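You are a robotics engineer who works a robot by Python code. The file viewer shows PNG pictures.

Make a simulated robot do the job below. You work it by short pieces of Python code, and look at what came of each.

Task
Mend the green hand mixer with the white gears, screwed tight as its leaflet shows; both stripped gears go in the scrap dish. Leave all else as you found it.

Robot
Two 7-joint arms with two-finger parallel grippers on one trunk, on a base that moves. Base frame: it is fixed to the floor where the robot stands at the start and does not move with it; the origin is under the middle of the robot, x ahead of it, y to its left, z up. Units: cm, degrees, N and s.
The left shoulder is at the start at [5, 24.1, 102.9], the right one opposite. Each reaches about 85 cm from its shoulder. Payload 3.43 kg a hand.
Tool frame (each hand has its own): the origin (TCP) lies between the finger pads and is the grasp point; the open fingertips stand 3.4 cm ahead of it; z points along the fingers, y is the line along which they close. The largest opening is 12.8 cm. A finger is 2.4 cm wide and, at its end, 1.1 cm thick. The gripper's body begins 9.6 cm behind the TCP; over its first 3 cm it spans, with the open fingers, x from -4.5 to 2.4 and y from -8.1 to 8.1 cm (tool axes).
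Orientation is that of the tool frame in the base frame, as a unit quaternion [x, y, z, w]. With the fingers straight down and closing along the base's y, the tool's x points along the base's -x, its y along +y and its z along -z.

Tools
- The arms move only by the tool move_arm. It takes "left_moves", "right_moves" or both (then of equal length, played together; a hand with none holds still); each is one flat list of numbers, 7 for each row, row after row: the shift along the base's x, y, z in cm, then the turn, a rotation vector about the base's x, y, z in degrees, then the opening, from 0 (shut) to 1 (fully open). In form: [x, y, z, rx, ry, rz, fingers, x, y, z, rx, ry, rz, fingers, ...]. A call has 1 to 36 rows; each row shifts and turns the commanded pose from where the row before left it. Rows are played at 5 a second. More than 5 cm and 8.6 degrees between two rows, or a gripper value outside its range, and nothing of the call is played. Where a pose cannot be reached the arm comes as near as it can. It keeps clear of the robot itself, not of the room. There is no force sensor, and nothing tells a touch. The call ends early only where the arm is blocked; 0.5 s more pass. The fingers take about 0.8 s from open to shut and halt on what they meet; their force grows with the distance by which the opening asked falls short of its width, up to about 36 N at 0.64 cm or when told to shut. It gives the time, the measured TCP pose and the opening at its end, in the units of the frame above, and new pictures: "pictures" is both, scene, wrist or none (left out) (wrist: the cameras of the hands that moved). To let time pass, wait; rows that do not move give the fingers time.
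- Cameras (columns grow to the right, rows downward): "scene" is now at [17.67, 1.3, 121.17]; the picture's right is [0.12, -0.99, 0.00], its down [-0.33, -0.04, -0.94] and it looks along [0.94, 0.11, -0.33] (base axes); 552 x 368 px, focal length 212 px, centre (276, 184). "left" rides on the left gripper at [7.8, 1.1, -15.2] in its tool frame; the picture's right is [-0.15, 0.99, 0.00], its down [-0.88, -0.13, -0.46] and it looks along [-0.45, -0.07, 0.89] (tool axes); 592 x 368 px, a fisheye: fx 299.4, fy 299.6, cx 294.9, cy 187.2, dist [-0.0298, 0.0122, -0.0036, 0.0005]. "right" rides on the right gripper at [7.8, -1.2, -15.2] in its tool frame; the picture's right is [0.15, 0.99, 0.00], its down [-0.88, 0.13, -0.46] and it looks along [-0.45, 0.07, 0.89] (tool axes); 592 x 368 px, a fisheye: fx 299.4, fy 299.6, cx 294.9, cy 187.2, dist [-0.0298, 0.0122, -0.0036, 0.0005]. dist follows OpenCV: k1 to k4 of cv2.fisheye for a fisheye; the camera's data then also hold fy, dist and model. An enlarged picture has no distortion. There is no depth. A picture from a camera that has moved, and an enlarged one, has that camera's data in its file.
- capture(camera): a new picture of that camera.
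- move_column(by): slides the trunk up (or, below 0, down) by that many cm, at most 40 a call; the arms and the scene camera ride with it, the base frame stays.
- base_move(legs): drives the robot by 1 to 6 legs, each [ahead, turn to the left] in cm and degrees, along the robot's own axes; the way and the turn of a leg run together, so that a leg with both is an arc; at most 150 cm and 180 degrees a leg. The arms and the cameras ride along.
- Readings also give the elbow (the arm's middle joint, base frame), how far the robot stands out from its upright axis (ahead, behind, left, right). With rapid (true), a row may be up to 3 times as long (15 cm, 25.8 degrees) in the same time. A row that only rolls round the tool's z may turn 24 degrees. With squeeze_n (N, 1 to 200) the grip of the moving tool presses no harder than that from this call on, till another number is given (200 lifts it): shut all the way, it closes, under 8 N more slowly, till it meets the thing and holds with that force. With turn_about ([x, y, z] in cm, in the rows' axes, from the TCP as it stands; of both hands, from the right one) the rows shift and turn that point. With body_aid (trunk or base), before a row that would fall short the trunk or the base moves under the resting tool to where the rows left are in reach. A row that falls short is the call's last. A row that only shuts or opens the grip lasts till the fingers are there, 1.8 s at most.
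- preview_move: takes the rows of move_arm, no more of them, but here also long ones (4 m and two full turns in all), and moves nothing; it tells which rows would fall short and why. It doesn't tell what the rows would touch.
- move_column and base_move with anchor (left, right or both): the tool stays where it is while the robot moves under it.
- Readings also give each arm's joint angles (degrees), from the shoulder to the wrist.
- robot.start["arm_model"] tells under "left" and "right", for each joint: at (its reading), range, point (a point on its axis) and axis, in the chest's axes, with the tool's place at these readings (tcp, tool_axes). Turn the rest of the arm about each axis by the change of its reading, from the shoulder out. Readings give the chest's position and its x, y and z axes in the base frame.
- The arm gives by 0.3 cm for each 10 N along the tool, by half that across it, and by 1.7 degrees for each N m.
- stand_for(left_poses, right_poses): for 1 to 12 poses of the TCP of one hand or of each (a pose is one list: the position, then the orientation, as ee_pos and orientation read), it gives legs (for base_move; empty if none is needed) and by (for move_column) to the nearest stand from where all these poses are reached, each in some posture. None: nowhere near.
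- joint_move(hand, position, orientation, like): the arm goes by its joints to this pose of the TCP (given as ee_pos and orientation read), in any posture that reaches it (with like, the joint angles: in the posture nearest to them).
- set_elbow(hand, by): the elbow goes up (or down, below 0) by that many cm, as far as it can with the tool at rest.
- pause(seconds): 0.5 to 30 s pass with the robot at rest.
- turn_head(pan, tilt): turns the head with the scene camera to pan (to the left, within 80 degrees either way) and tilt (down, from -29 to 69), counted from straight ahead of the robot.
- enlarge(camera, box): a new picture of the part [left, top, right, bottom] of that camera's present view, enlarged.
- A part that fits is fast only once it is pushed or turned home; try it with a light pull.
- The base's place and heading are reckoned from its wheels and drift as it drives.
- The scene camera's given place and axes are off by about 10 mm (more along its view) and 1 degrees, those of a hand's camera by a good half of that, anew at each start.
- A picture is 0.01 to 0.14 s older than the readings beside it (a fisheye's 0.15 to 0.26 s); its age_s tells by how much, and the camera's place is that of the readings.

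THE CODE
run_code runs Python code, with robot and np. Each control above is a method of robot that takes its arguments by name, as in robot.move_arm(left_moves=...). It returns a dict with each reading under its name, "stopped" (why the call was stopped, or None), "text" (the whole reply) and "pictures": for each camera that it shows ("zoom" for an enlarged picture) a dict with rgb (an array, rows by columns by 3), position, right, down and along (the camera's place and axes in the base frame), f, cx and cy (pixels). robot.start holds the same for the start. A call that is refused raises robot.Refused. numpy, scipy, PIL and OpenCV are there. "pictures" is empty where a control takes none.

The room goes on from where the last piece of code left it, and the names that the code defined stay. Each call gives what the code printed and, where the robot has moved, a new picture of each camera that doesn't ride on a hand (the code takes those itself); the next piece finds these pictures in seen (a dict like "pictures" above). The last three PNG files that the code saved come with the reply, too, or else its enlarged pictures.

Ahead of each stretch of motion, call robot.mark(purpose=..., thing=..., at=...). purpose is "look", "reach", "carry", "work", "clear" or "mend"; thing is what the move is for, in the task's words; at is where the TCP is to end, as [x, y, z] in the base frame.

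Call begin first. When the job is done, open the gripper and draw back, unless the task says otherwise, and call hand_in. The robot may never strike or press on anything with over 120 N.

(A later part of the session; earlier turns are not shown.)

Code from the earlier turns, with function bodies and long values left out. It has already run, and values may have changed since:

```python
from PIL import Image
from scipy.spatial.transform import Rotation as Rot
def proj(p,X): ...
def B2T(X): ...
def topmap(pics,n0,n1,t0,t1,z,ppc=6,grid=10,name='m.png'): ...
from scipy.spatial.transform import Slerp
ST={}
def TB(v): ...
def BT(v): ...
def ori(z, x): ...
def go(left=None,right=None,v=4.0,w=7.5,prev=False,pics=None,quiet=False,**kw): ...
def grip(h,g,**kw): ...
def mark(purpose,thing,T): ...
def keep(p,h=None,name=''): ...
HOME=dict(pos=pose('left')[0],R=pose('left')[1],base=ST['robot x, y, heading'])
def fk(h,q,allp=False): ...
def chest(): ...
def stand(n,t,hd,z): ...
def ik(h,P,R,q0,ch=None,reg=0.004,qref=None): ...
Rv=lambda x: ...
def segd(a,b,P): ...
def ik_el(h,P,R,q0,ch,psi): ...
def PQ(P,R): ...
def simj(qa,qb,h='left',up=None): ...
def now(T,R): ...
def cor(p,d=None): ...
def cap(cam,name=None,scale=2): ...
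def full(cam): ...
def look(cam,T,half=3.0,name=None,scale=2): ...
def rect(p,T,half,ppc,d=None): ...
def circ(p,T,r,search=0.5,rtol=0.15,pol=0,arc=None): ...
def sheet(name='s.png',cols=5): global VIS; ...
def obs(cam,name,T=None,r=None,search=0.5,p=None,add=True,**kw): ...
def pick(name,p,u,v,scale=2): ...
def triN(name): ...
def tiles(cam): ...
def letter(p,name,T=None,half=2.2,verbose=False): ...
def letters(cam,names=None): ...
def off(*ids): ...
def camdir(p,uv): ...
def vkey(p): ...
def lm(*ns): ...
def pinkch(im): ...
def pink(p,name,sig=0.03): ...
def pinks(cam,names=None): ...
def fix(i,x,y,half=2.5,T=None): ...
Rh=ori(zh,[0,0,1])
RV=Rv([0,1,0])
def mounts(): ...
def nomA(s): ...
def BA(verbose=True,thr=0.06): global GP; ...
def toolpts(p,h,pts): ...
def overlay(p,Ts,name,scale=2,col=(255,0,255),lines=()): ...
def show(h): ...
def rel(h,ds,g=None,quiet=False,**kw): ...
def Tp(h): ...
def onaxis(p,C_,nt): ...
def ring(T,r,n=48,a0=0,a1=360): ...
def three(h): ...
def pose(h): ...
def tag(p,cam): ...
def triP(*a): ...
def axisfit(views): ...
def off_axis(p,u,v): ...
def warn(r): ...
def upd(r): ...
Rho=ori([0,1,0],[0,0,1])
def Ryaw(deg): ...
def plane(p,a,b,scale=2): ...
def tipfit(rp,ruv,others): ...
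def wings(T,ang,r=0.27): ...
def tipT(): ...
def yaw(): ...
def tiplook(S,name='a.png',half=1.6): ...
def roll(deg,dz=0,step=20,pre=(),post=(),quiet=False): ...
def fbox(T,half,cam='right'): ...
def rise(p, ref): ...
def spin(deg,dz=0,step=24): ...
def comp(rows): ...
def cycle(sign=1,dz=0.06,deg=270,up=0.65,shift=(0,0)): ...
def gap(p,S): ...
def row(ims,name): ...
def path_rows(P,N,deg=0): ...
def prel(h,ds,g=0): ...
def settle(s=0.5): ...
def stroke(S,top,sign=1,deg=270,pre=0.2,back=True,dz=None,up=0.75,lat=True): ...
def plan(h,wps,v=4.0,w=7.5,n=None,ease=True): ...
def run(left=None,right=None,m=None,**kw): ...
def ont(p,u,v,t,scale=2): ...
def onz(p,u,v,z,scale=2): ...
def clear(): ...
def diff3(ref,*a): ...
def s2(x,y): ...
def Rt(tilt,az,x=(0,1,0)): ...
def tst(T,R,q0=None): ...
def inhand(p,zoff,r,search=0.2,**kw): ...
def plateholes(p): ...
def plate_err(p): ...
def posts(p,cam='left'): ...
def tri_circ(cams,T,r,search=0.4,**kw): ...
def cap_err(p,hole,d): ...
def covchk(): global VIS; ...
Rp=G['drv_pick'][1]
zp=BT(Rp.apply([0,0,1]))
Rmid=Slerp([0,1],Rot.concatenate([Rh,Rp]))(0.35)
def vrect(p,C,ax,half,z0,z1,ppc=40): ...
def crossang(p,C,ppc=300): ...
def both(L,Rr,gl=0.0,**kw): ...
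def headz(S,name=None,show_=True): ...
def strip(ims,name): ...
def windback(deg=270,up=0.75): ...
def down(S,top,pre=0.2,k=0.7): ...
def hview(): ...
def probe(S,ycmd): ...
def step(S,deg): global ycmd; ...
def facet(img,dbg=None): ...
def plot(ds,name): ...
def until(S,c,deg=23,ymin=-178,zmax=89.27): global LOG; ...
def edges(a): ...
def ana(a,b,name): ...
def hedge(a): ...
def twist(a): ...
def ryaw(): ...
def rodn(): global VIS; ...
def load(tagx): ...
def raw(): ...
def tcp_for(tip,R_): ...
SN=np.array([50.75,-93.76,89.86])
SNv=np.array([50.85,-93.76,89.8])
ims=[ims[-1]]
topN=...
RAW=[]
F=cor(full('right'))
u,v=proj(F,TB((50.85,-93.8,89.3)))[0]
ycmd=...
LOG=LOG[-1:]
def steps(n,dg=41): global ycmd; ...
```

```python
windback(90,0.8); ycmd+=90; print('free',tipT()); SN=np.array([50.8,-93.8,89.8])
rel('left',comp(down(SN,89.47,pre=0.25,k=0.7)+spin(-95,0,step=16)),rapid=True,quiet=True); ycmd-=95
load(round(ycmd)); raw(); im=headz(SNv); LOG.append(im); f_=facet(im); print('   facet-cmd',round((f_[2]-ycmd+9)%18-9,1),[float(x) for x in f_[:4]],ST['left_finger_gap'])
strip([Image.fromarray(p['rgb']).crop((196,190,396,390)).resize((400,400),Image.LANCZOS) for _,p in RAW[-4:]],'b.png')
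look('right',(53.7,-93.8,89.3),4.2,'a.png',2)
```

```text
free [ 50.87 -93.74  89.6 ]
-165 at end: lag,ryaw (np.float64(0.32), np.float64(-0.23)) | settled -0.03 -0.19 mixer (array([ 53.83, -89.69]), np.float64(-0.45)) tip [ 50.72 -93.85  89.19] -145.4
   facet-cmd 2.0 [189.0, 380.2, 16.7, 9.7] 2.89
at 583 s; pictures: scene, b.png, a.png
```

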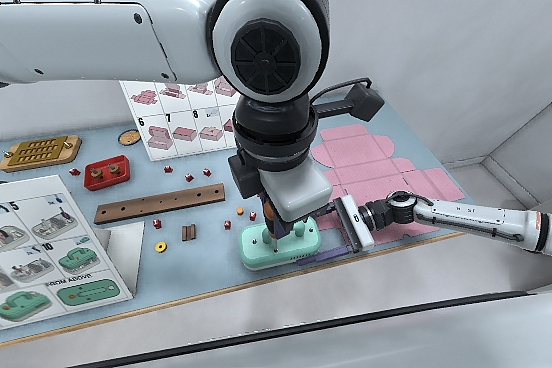

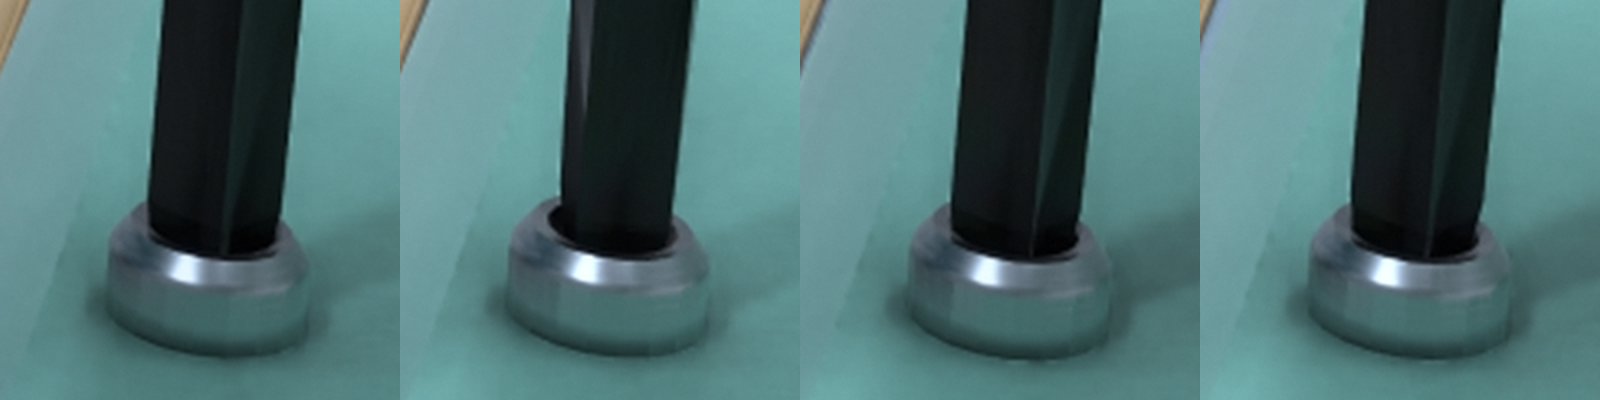

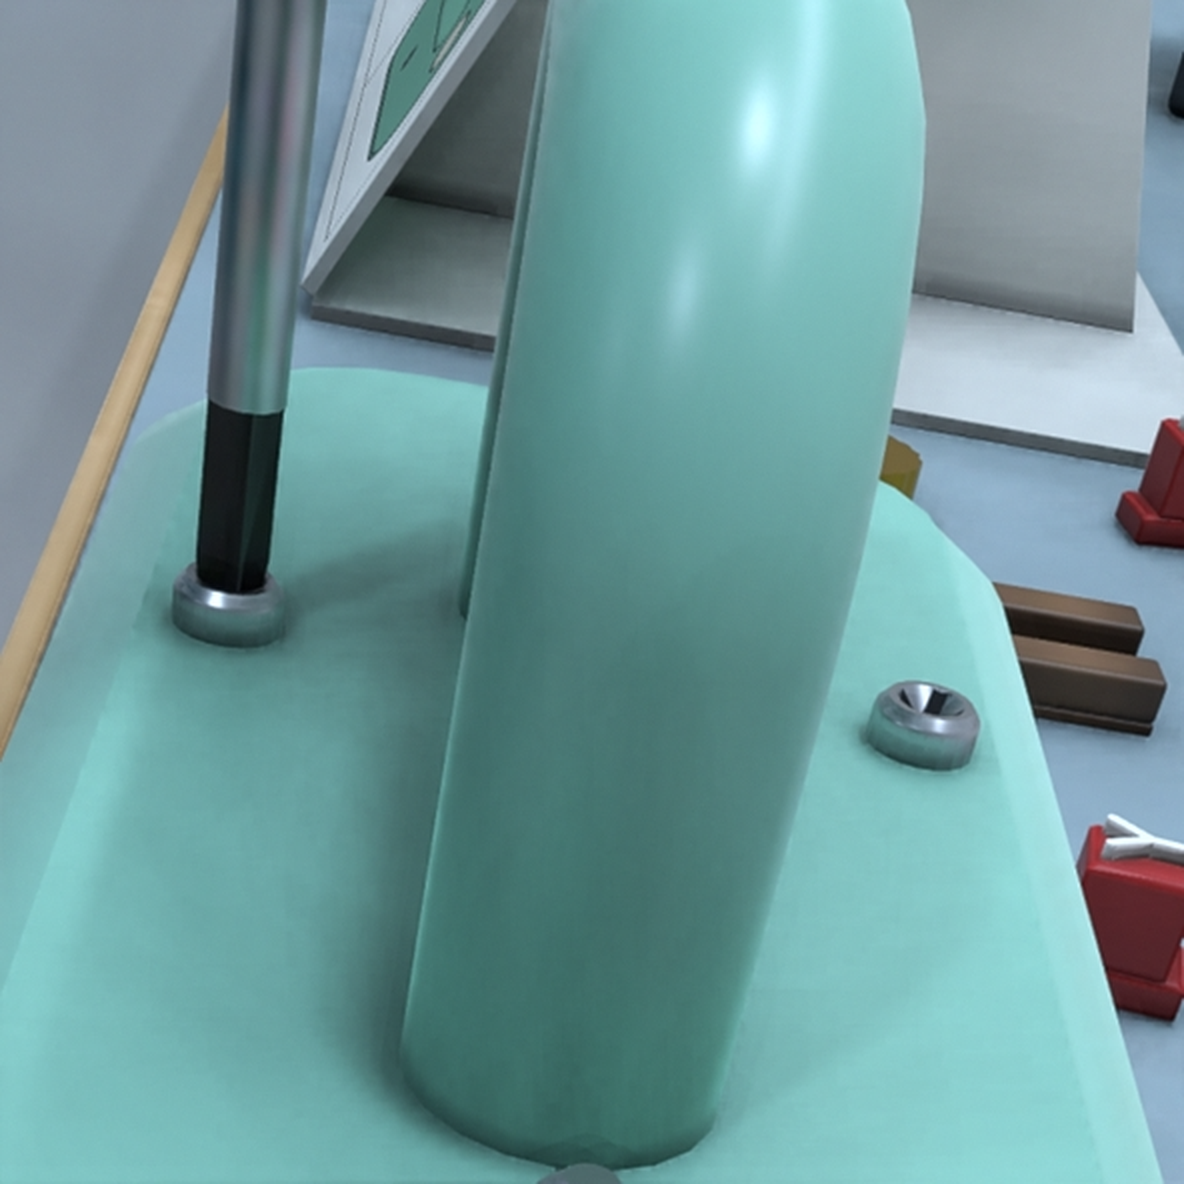

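```python
tp=tipT(); y0=yaw()
ys=[y0,y0+15,y0+50,y0+80,-69,-69]; ts=[tp+[0,0,1.8],(50.9,-93.9,96.6),(54,-94.2,98.8),(58.5,-94.8,98.4),(62.04,-95.34,97.4),(62.04,-95.34,97.4)]
wl=[(tcp_for(t_,Ryaw(y_)),Ryaw(y_),0.0,v_,m_) for t_,y_,v_,m_ in zip(ts,ys,(1.5,3,2.5,3,3,3),(0,0,0,0,0,6))]
Pr=Tp('right'); Rr0=pose('right')[1]
wr=[(None,None,0.70,4,1.5),(None,None,0.88,4,2.5),(TB((53.7,-108.3,87.6)),Rh,0.88,3),(TB((57,-112,98)),Rho,0.6),(TB((61.8,-107,108.5)),Rho,0.42),(TB((62.05,-102.5,109.5)),Rho,0.42,3),(TB((62.05,-98.05,109.5)),Rho,0.40,2.2)]
run(left=wl,right=wr,m=('carry','screwdriver',BT(wl[-1][0])),w=20)
settle(); show('left'); show('right'); print(tipT())
pL=look('left',(62.15,-95.2,112),5,'a.png',2); pS=look('scene',(62.15,-95.4,109),7,'b.png',2); pR=look('right',(62.15,-95.4,110),6,'c.png',2)
```

```text
17 rows every row is in reach
left T [62.13 -95.32 114.80] z [-0.003 0.000 -1.000] x [0.935 0.353 -0.002] gap 2.89 q [116 6 -92 85 116 -93 -76] elb [56 -66 136] t 587.1
right T [62.11 -97.87 109.56] z [-0.000 1.000 -0.001] x [-0.002 0.001 1.000] gap 5.14 q [52 58 -66 107 -18 49 -95] elb [38 -140 112] t 587.1
left T [62.13 -95.30 114.79] z [-0.003 -0.000 -1.000] x [0.935 0.353 -0.003] gap 2.89 q [116 6 -92 85 116 -93 -76] elb [56 -66 136] t 587.6
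right T [62.12 -97.91 109.56] z [0.000 1.000 -0.002] x [-0.002 0.002 1.000] gap 5.14 q [52 58 -66 107 -18 49 -95] elb [38 -140 112] t 587.6
[ 61.92 -95.44  97.17]
at 588 s; pictures: scene, a.png, b.png, c.png
```

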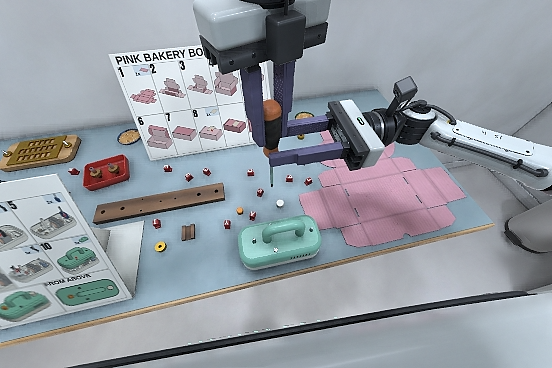

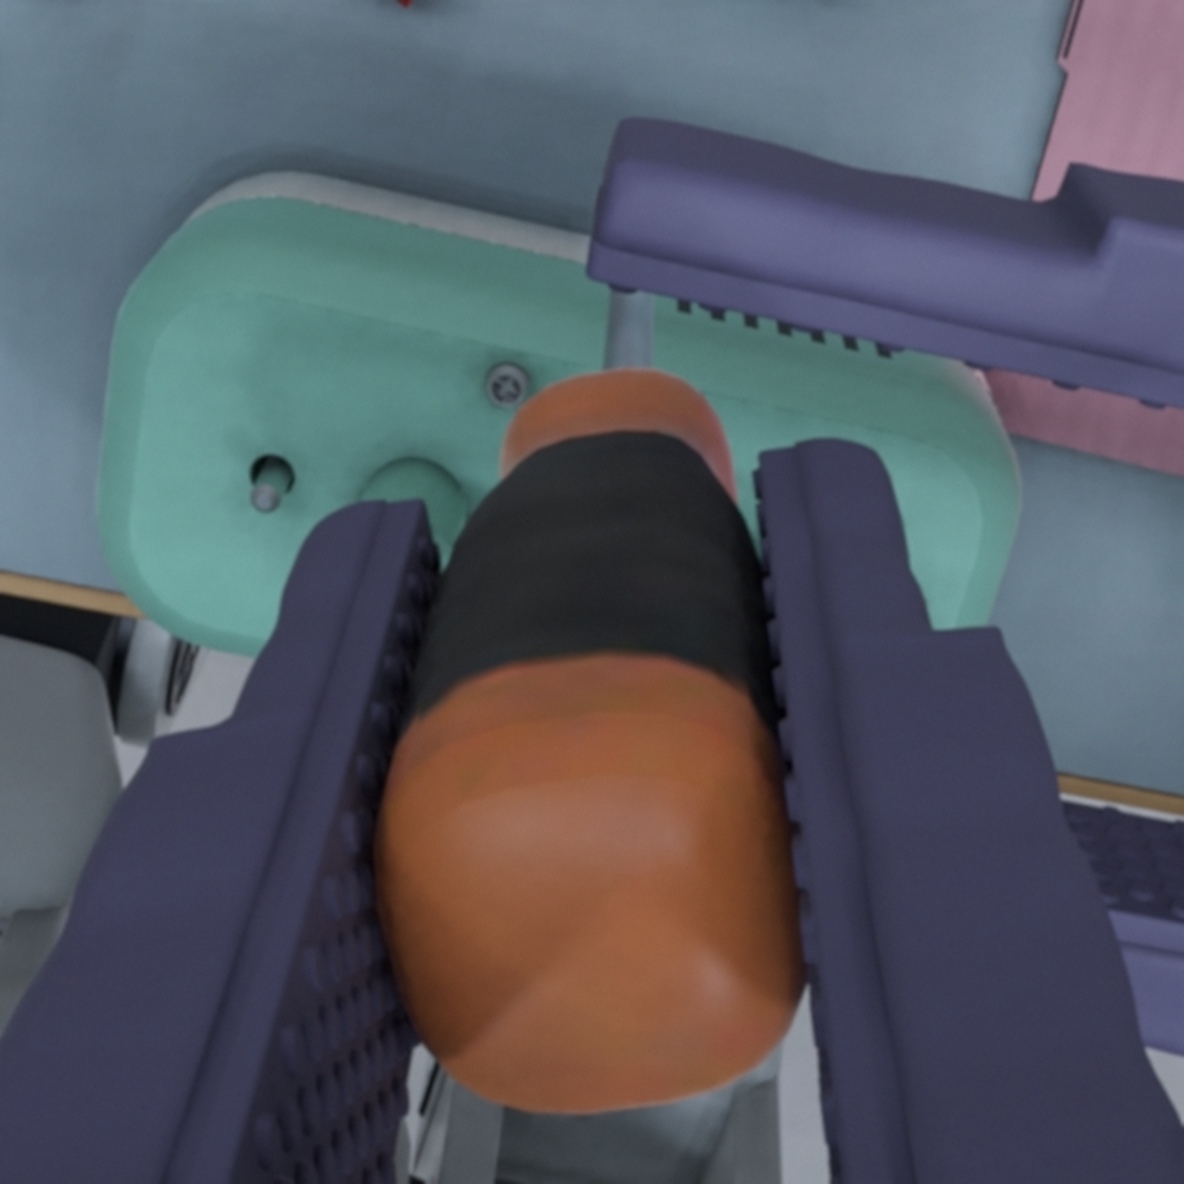

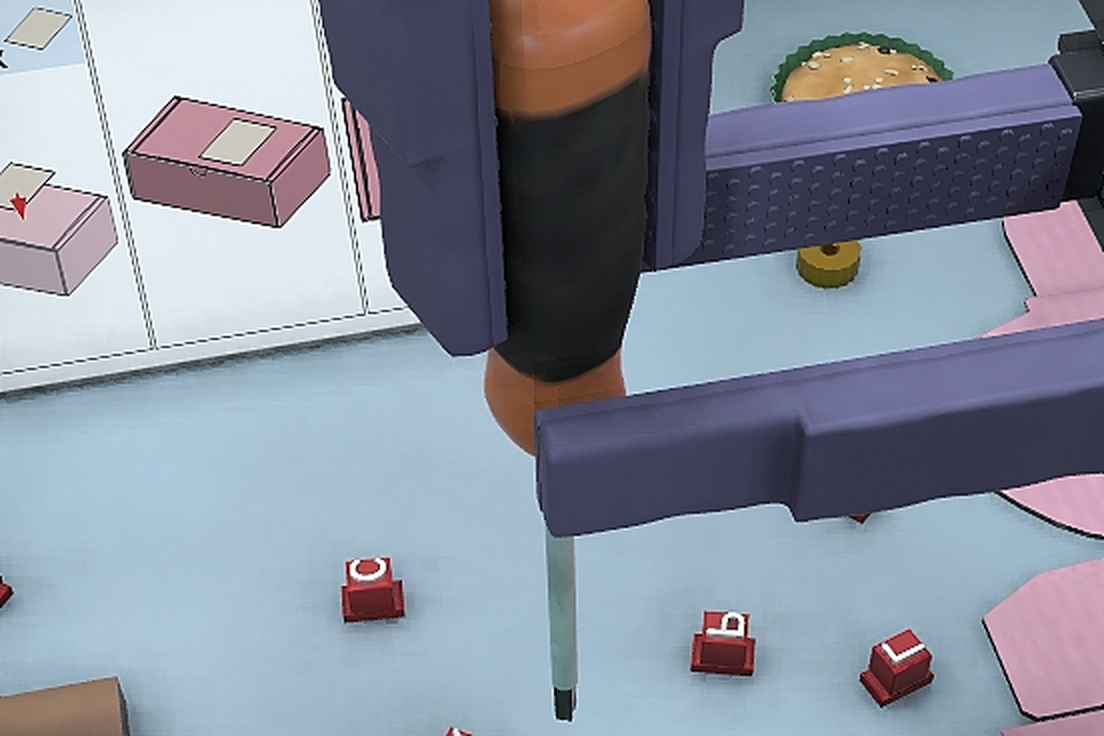

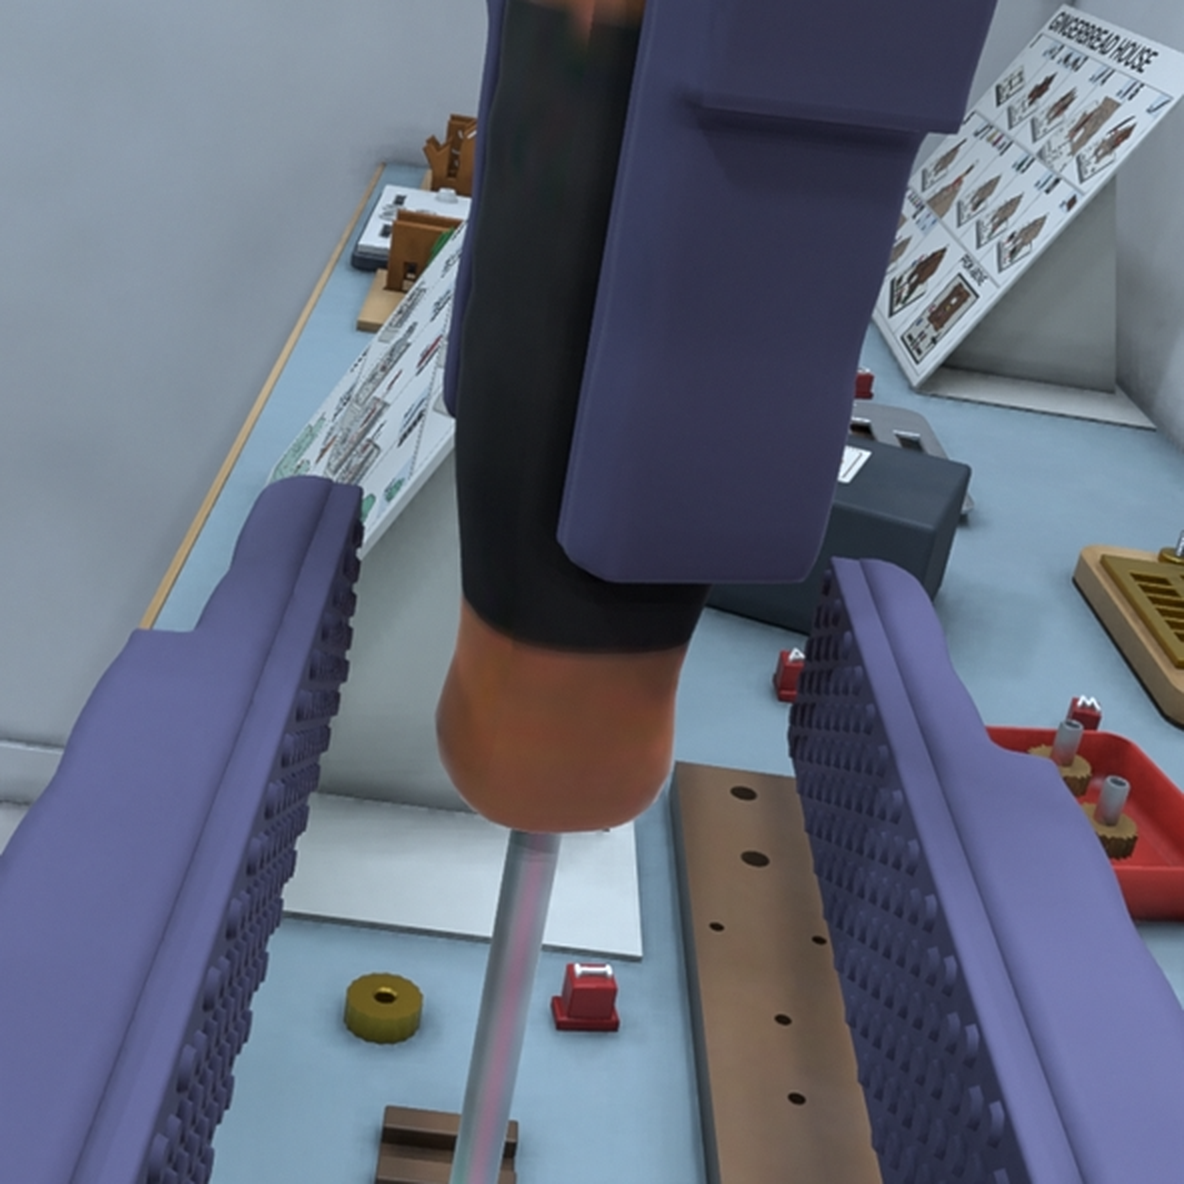

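```python
rel('right',[(-0.12,-0.3,-0.25)],g=0.3,quiet=True); grip('right',0.0); show('left'); show('right')
assert 2.6<ST['right_finger_gap']<2.95
grip('left',0.38)
Pl=Tp('left'); Pr=Tp('right'); LAY=np.array([84.36,-92.1,85.98])
Rm=Slerp([0,1],Rot.concatenate([Rho,Rp]))
wl=[(TB(Pl+[0,0,7.5]),Ryaw(-69),0.38,3.2),(TB((60,-88,122.5)),Ryaw(-35),0.3),(TB((59,-84,119)),RV,0.26),(TB((59,-84,119)),RV,0.26,4,6)]
wr=[(TB(Pr),Rho,0.0,4,3),(TB((68,-99,106.5)),Rm(0.15),0.0),(TB((78,-95,98)),Rm(0.75),0.0),(TB(LAY+[-0.7,0,4.5]),Rp,0.0),(TB(LAY+[-0.1,0,0.8]),Rp,0.0,2.0)]
run(left=wl,right=wr,m=('carry','screwdriver',LAY))
settle(); show('right')
pa2=look('right',(84.8,-90,84.1),7,'a.png',2); pS=look('scene',(84.4,-94,83),13,'b.png',2)
```

```text
right gap 2.71 None
left T [62.12 -95.30 114.80] z [-0.003 -0.000 -1.000] x [0.935 0.353 -0.003] gap 2.89 q [116 6 -92 85 116 -93 -76] elb [56 -66 136] t 589.1
right T [61.88 -98.26 109.19] z [0.001 1.000 -0.001] x [0.001 0.001 1.000] gap 2.71 q [52 59 -66 107 -18 50 -95] elb [38 -140 112] t 589.1
left gap 4.94 None
19 rows every row is in reach
left T [59.00 -83.82 118.91] z [-0.002 -0.002 -1.000] x [-0.003 1.000 -0.002] gap 3.32 q [131 26 -100 104 128 -91 -12] elb [51 -55 141] t 594.2
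right T [84.37 -92.29 86.82] z [0.188 0.057 -0.981] x [0.017 0.998 0.061] gap 2.7 q [84 -7 -111 36 -82 63 -49] elb [56 -110 118] t 594.2
right T [84.39 -92.24 86.82] z [0.187 0.058 -0.981] x [0.017 0.998 0.062] gap 2.7 q [84 -7 -111 36 -82 63 -49] elb [56 -110 118] t 594.7
at 595 s; pictures: scene, a.png, b.png
```

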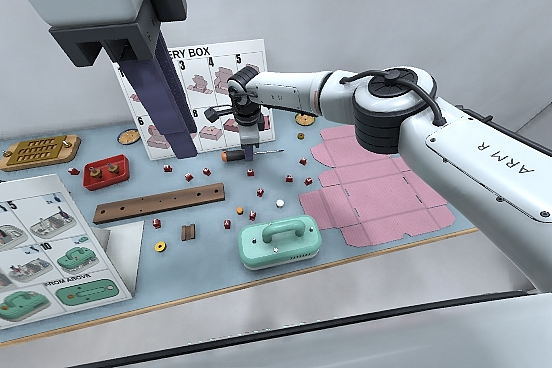

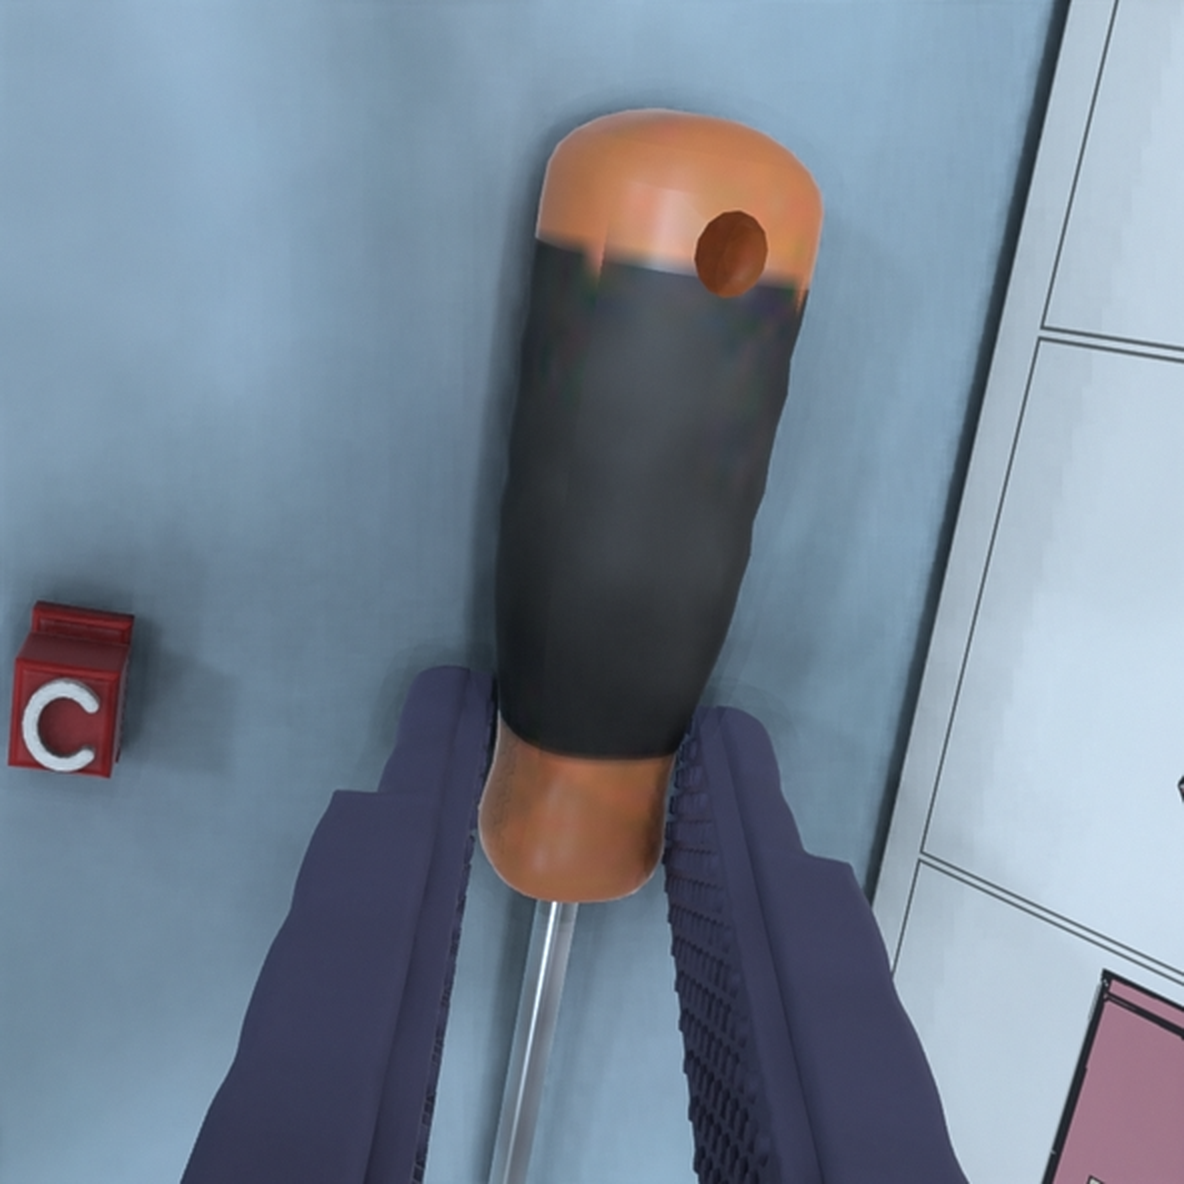

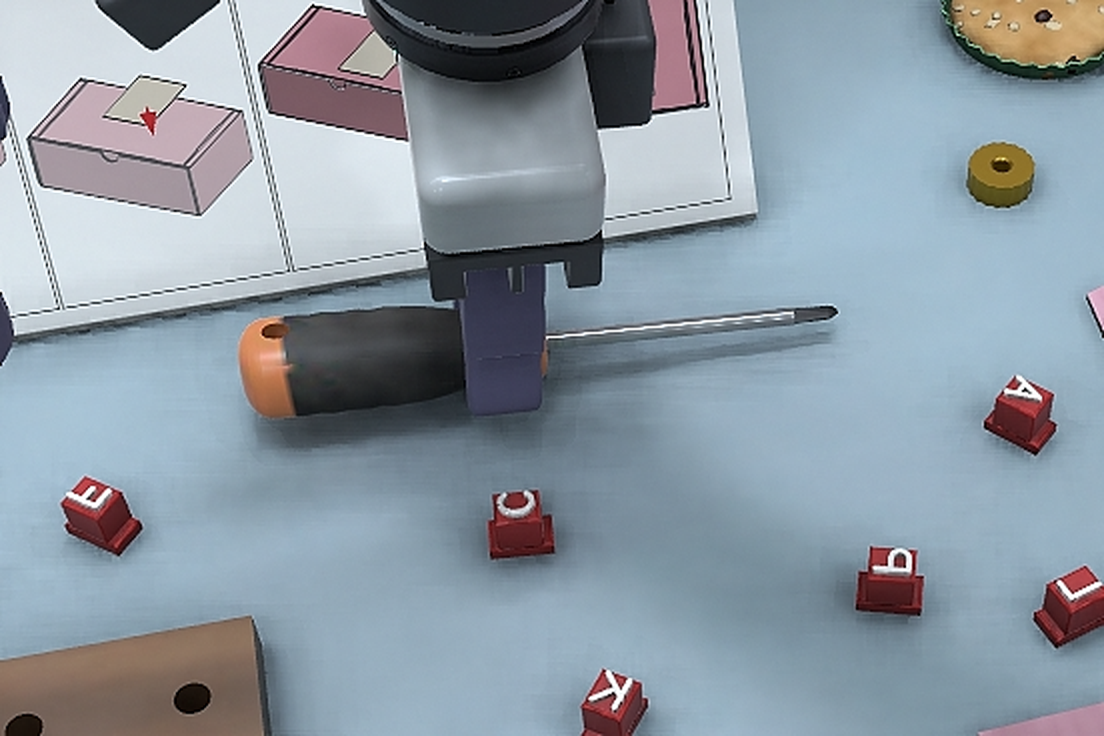

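```python
rel('right',[(0,0.08,-0.45),(0,0,-0.3),(0,0,-0.1),(0,0,0)])
mark('clear','screwdriver',(83,-92.6,93))
grip('right',0.29); settle(); show('right')
pS=look('scene',(84.4,-94,83),13,'b.png',2)
print({k:v for k,v in robot.start.items() if k not in('pictures','arm_model','text')})
print({k:v for k,v in ST.items() if k not in('pictures','arm_model','text')})
print(HOME)
```

```text
right T [84.38 -92.05 86.07] z [0.188 0.057 -0.981] x [0.017 0.998 0.061] gap 2.7 q [83 -8 -111 34 -82 62 -50] elb [56 -109 118] t 595.5
right gap 3.74 None
right T [84.36 -92.05 85.93] z [0.188 0.057 -0.980] x [0.017 0.998 0.061] gap 3.74 q [82 -8 -111 34 -82 62 -49] elb [56 -109 118] t 597.0
{'stopped': None, 'time_s': 0.0, 'left_ee_pos': [44.61, 38.9, 104.02], 'left_orientation': [0.0, 1.0, 0.0, 0.001], 'left_finger_gap': 12.8, 'left_joint angles': [-24.9, 133.6, 35.4, 81.0, 128.1, -97.8, 16.5], 'left_elbow': [15.93, 45.88, 122.16], 'right_ee_pos': [43.69, -5.04, 104.07], 'right_orientation': [0.0, 1.0, 0.0, 0.0], 'right_finger_gap': 12.8, 'right_joint angles': [118.1, 15.8, -83.4, 78.6, -65.1, 108.3, -111.6], 'right_elbow': [31.78, -31.06, 117.52], 'trunk travel left (down, up)': [-20.0, 20.1], 'robot x, y, heading': [0.11, -0.12, -0.0], 'stands out': [49.1, 28.0, 52.9, 37.0], 'chest position': [-0.04, 0.04, 102.79], 'chest axes': [[1.0, 0.0, 0.0], [0.0, 1.0, 0.0], [0.0, 0.0, 1.0]], 'head pan, tilt': [6.9, 19.1]}
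{'stopped': None, 'taken': '', 'time_s': 597.0, 'left_ee_pos': [87.89, -52.94, 118.93], 'left_orientation': [0.545, 0.838, -0.002, 0.001], 'left_finger_gap': 3.32, 'left_joint angles': [131.2, 26.4, -100.1, 103.7, 127.8, -90.6, -11.7], 'left_elbow': [69.17, -29.36, 141.13], 'right_ee_pos': [114.44, -50.13, 85.93], 'right_orientation': [0.553, 0.827, 0.095, 0.027], 'right_finger_gap': 3.74, 'right_joint angles': [82.5, -8.0, -111.3, 34.0, -81.7, 62.1, -49.4], 'right_elbow': [95.24, -77.55, 117.56], 'trunk travel left (down, up)': [-39.5, 0.6], 'robot x, y, heading': [56.67, -72.22, 19.9], 'stands out': [67.0, 28.0, 42.1, 29.8], 'chest position': [56.05, -72.42, 122.28], 'chest axes': [[0.9405, 0.3399, 0.0], [-0.3399, 0.9405, 0.0], [0.0, 0.0, 1.0]], 'head pan, tilt': [-7.9, 55.1], "left joints allow a turn about the tool's z of": [170.0, -210.0], "right joints allow a turn about the tool's z of": [220.0, -120.0], 'right hand out of reach, approached as far as the arm can': 'row 4 (row 4: the arm is stretched; short by 0.9 cm and 0.0 degrees)'}
{'pos': array([93.31, 41.3 , 95.54]), 'R': Rotation.from_matrix(array([[-0.41,  0.83,  0.39],
                            [ 0.91,  0.37,  0.17],
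                            [-0.  ,  0.42, -0.91]])), 'base': [19.5, -4.43, -25.2]}
at 597 s; pictures: scene, b.png
```

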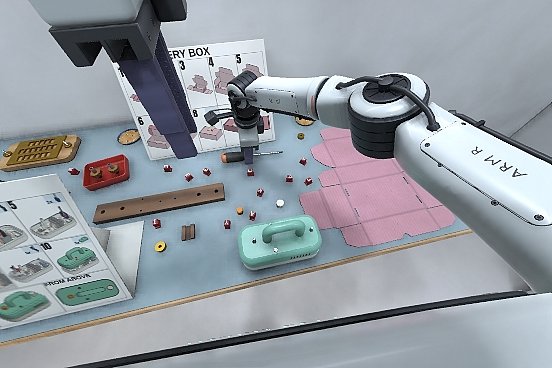

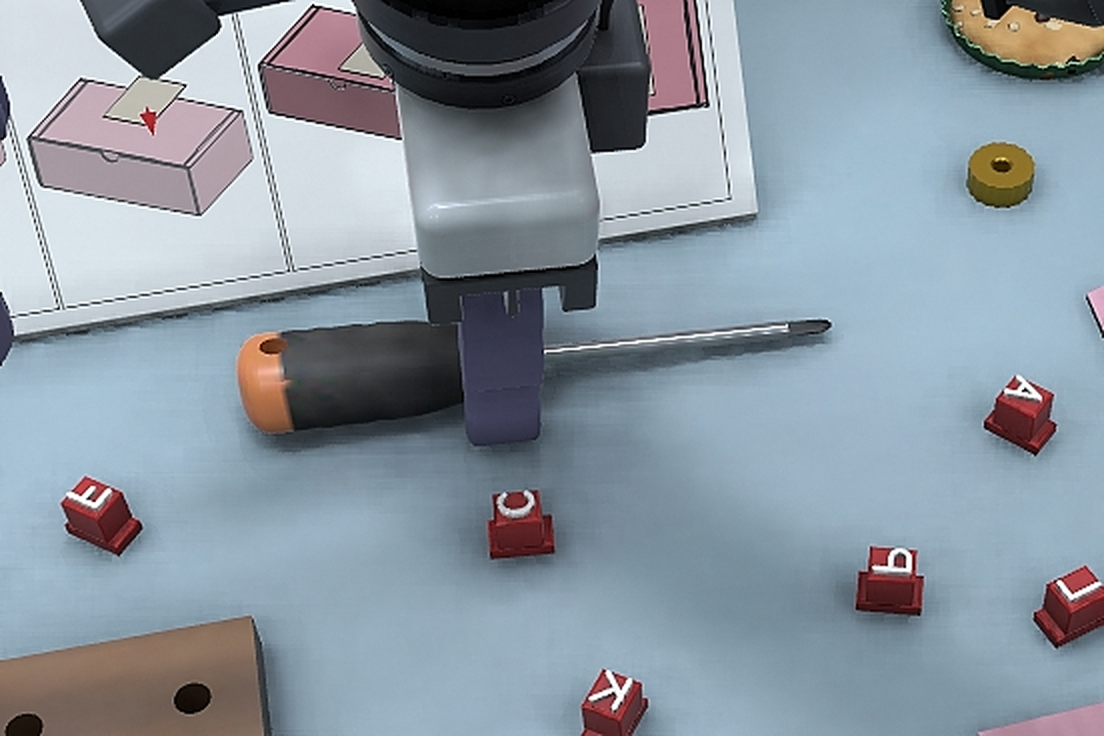

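```python
VIS=[]
print('or',tri_circ(['scene','left'],(65.6,-87.05,83.8),0.68,0.4,rtol=0.12))
print('wh',tri_circ(['scene','left'],(65.33,-98.5,83.6),0.92,0.5,rtol=0.1))
print('rod',tri_circ(['scene','left'],(53.75,-89.65,90.4),0.15,0.3,pol=-1))
print('sw',tri_circ(['scene','left'],(53.72,-102.87,90.25),0.15,0.3,pol=-1))
sheet('c.png'); look('scene',(62,-93,84),9,'a.png',2); look('left',(60,-93,85),10,'b.png',2)
```

```text
181 scene c [ 65.44 -86.94  83.8 ] r 0.696 s 3.21
181 left c [ 65.46 -86.81  83.8 ] r 0.696 s 3.28
or (array([ 65.5 , -86.89,  83.63]), [0.05, 0.05])
181 scene c [ 65.35 -98.28  83.6 ] r 0.959 s 4.11
181 left c [ 65.27 -98.22  83.6 ] r 0.967 s 2.72
wh (array([ 65.29, -98.23,  83.65]), [0.04, 0.04])
181 scene c [ 53.85 -89.67  90.4 ] r 0.156 s 5.32
181 left c [ 53.64 -89.68  90.4 ] r 0.154 s 3.42
rod (array([ 53.71, -89.64,  90.69]), [0.05, 0.05])
181 scene c [  53.74 -102.88   90.25] r 0.151 s 4.91
181 left c [  53.6  -102.82   90.25] r 0.151 s 3.09
sw (array([  53.65, -102.8 ,   90.39]), [0.06, 0.06])
at 597 s; pictures: c.png, a.png, b.png
```

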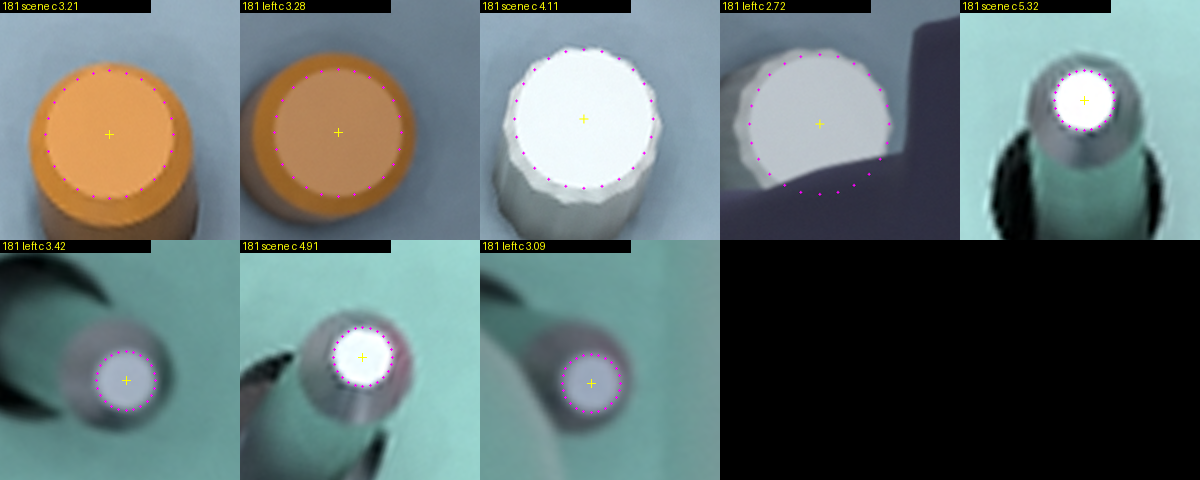

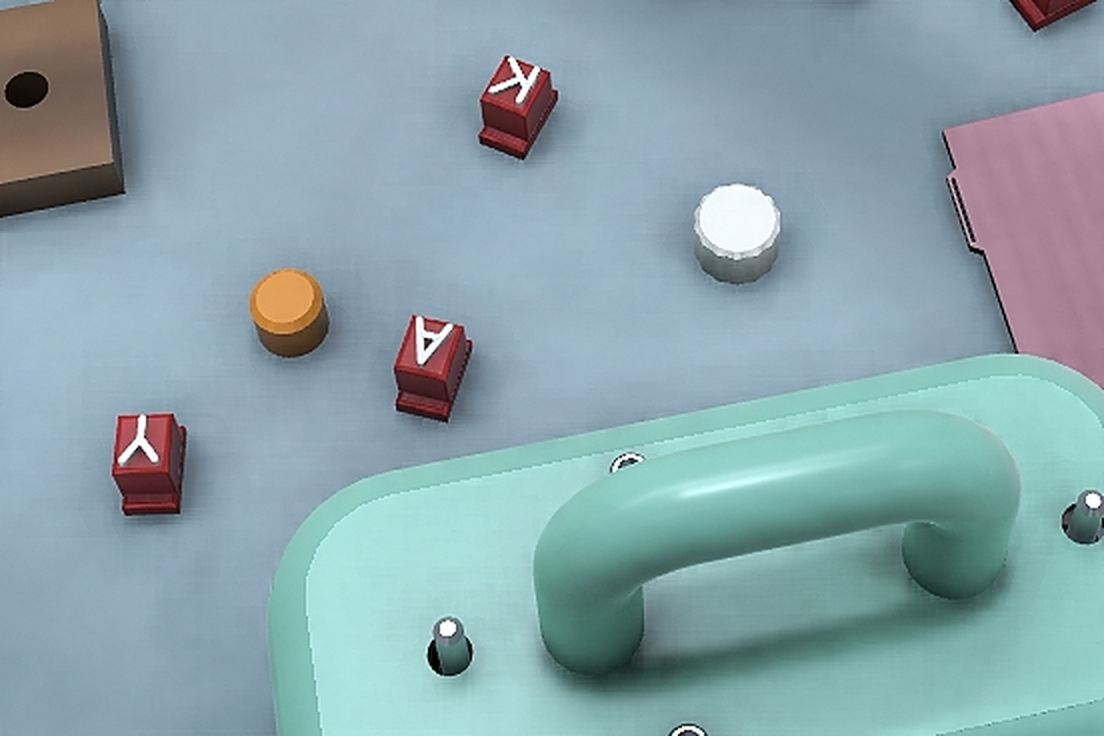

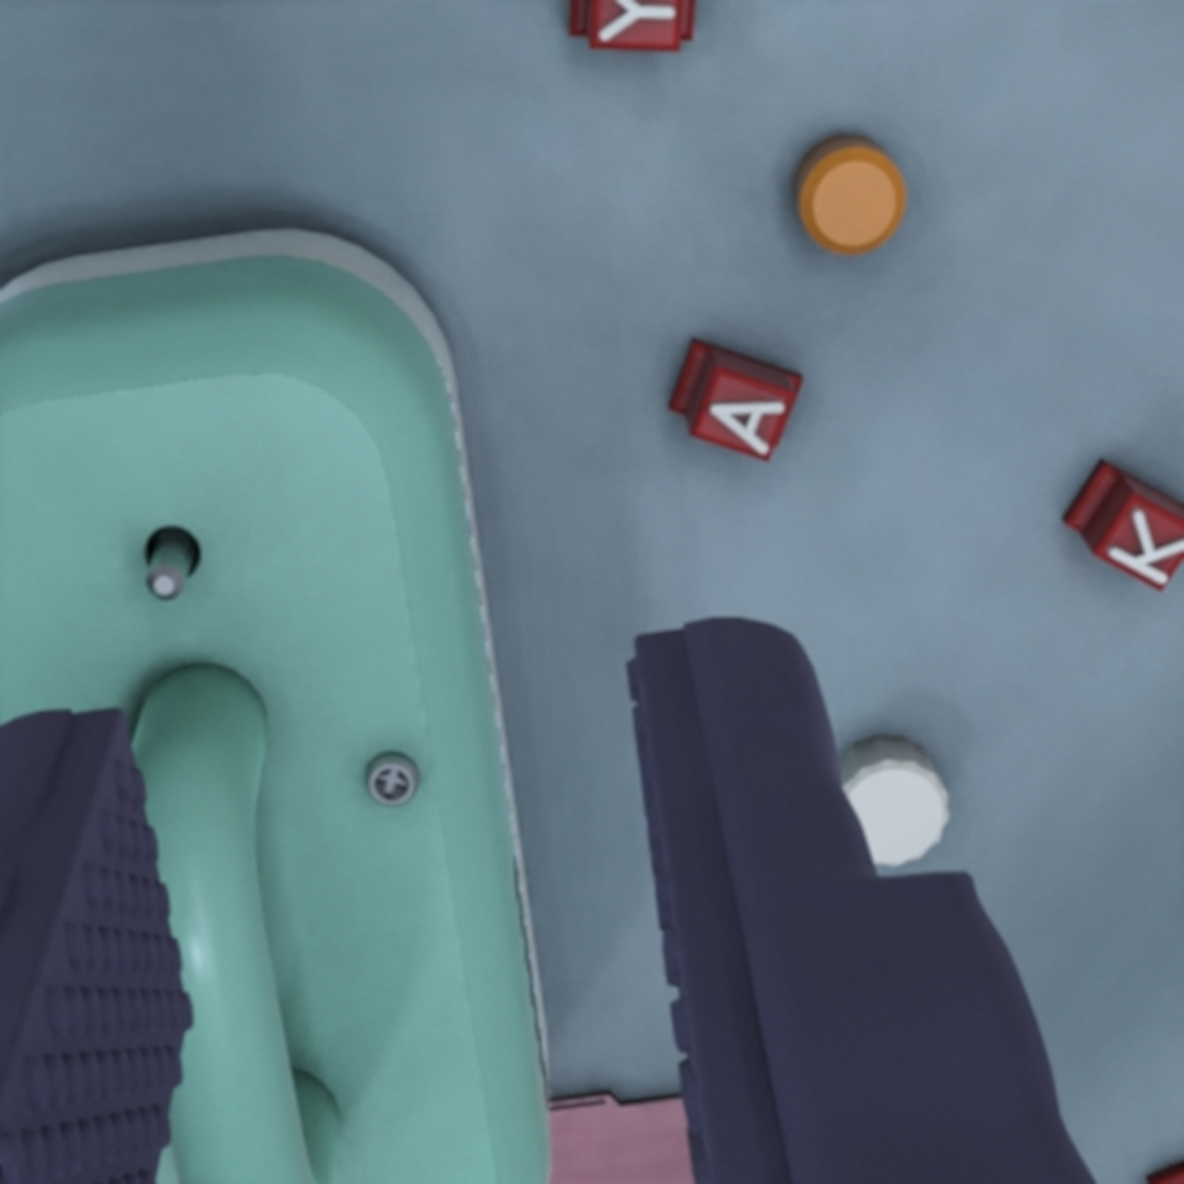

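```python
Pr=Tp('right'); OR=np.array([65.47,-86.86,85.78])
wr=[(TB(Pr-zp*7),Rp,0.29,2.8),(TB((74,-104,98)),Rp,0.29),(TB((60,-115,95)),Rmid,0.29),(TB((54,-112.5,87.2)),Rh,0.29,3)]
wl=[(TB((59.5,-84,118)),RV,0.26,4,5),(TB((63.5,-86,106)),RV,0.26),(TB((65.47,-86.86,92)),RV,0.26),(TB((65.47,-86.86,87.8)),RV,0.26,2.2)]
run(left=wl,right=wr,m=('reach','orange button',OR))
settle(); show('left'); print(clear())
VIS=[]; c=obs('left','or',(65.47,-86.88,83.7),0.696,0.4,add=False,rtol=0.06); sheet('c.png'); cap('left','a.png'); cap('right','b.png')
```

```text
17 rows every row is in reach
left T [65.55 -86.95 87.83] z [-0.002 -0.002 -1.000] x [-0.002 1.000 -0.002] gap 3.32 q [99 14 -122 95 97 -60 -9] elb [59 -61 127] t 600.9
right T [54.09 -112.53 87.25] z [0.002 0.945 -0.326] x [0.001 0.326 0.945] gap 3.74 q [59 70 -106 92 -12 58 -130] elb [34 -143 116] t 600.9
left T [65.55 -86.95 87.83] z [-0.002 -0.003 -1.000] x [-0.003 1.000 -0.003] gap 3.32 q [99 14 -122 95 97 -60 -9] elb [59 -61 127] t 601.4
14.5
181 left or [ 65.62 -86.89  83.7 ] r 0.693 s 2.19
at 601 s; pictures: scene, c.png, a.png, b.png
```

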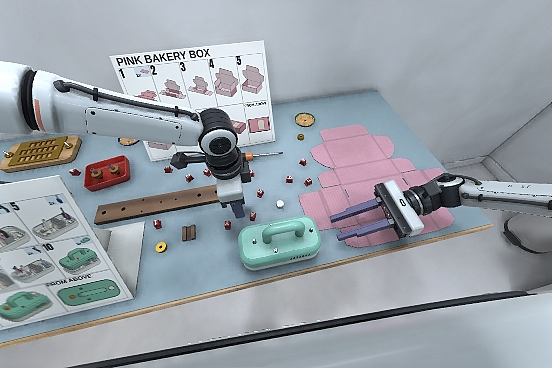

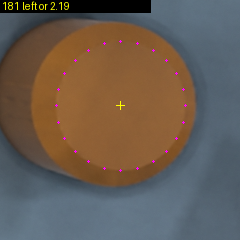

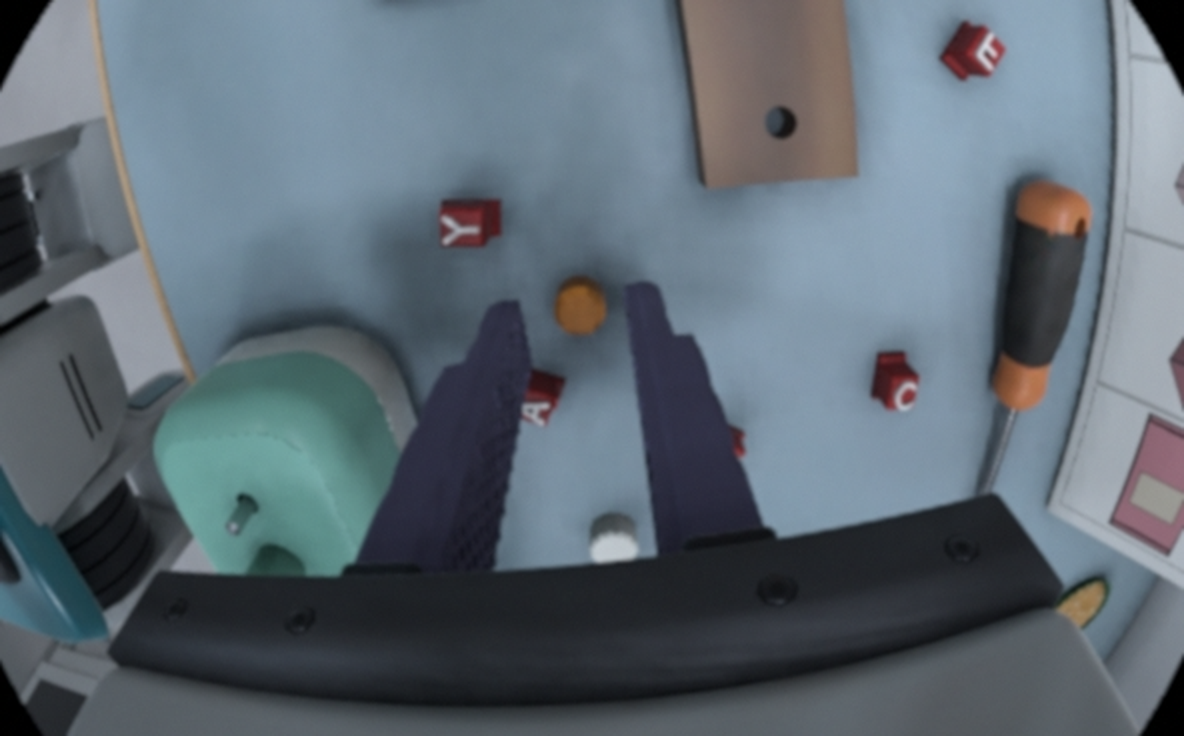

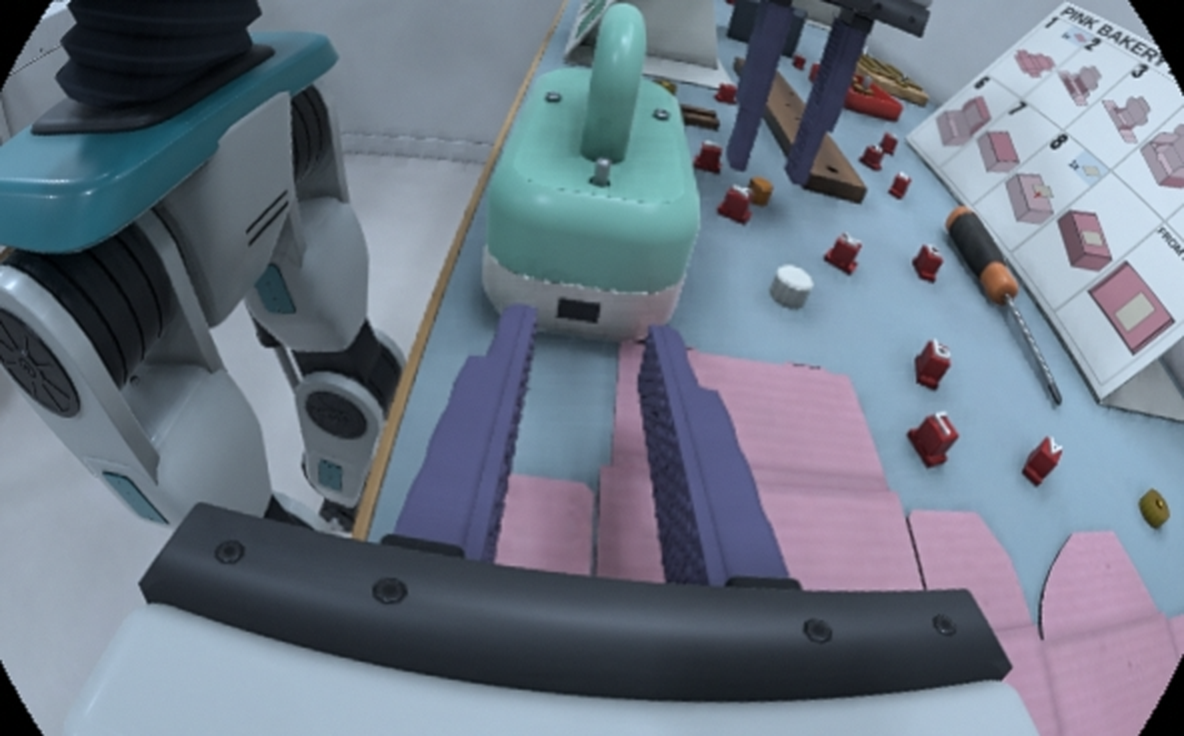

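```python
rel('left',[(0.04,0.1,-0.9),(0,0,-0.8),(0,0,-0.35)],g=0.2,quiet=True); grip('left',0.0); settle(); show('left')
P0=Tp('left'); ZO=P0[2]-83.7
p=look('left',P0-[0,0,ZO],2.0); VIS=[]; off=inhand(p,ZO,0.696,0.3,rtol=0.05); print('in hand',off,'ZO',ZO)
assert 1.55<ST['left_finger_gap']<1.8
ROD=np.array([53.69,-89.63,90.4]); tgt=np.array([ROD[0]-off[0],ROD[1]-off[1],P0[2]-82.05+90.4+0.7])
wl=[(TB(P0+[0,0,3]),RV,0.0,2.5),(TB((64,-87.2,94.5)),RV,0.0),(TB((57,-89,97)),RV,0.0),(TB(tgt+[0.2,0.05,1.2]),RV,0.0,2.5),(TB(tgt),RV,0.0,1.2)]
run(left=wl,m=('carry','orange button',tgt-[0,0,1.55])); settle(); show('left')
pL=look('left',(53.7,-89.6,91),2.2,'a.png',2); pS=look('scene',(53.7,-89.6,91),3,'b.png',2); sheet('c.png')
```

```text
left gap 1.68 None
left T [65.71 -86.76 85.73] z [-0.002 -0.002 -1.000] x [-0.002 1.000 -0.002] gap 1.68 q [96 14 -123 93 95 -58 -9] elb [60 -62 125] t 603.5
181 left x [ 65.72 -86.73  83.7 ] r 0.691 s 2.03
in hand [ 0.01  0.03 -2.03] ZO 2.031813126541735
8 rows every row is in reach
left T [53.66 -89.76 94.80] z [-0.000 0.007 -1.000] x [-0.002 1.000 0.007] gap 1.68 q [111 10 -116 117 100 -62 14] elb [58 -64 132] t 605.5
left T [53.67 -89.74 94.81] z [0.001 0.006 -1.000] x [-0.002 1.000 0.006] gap 1.68 q [111 10 -116 117 100 -62 14] elb [58 -64 132] t 606.0
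at 606 s; pictures: scene, a.png, b.png, c.png
```

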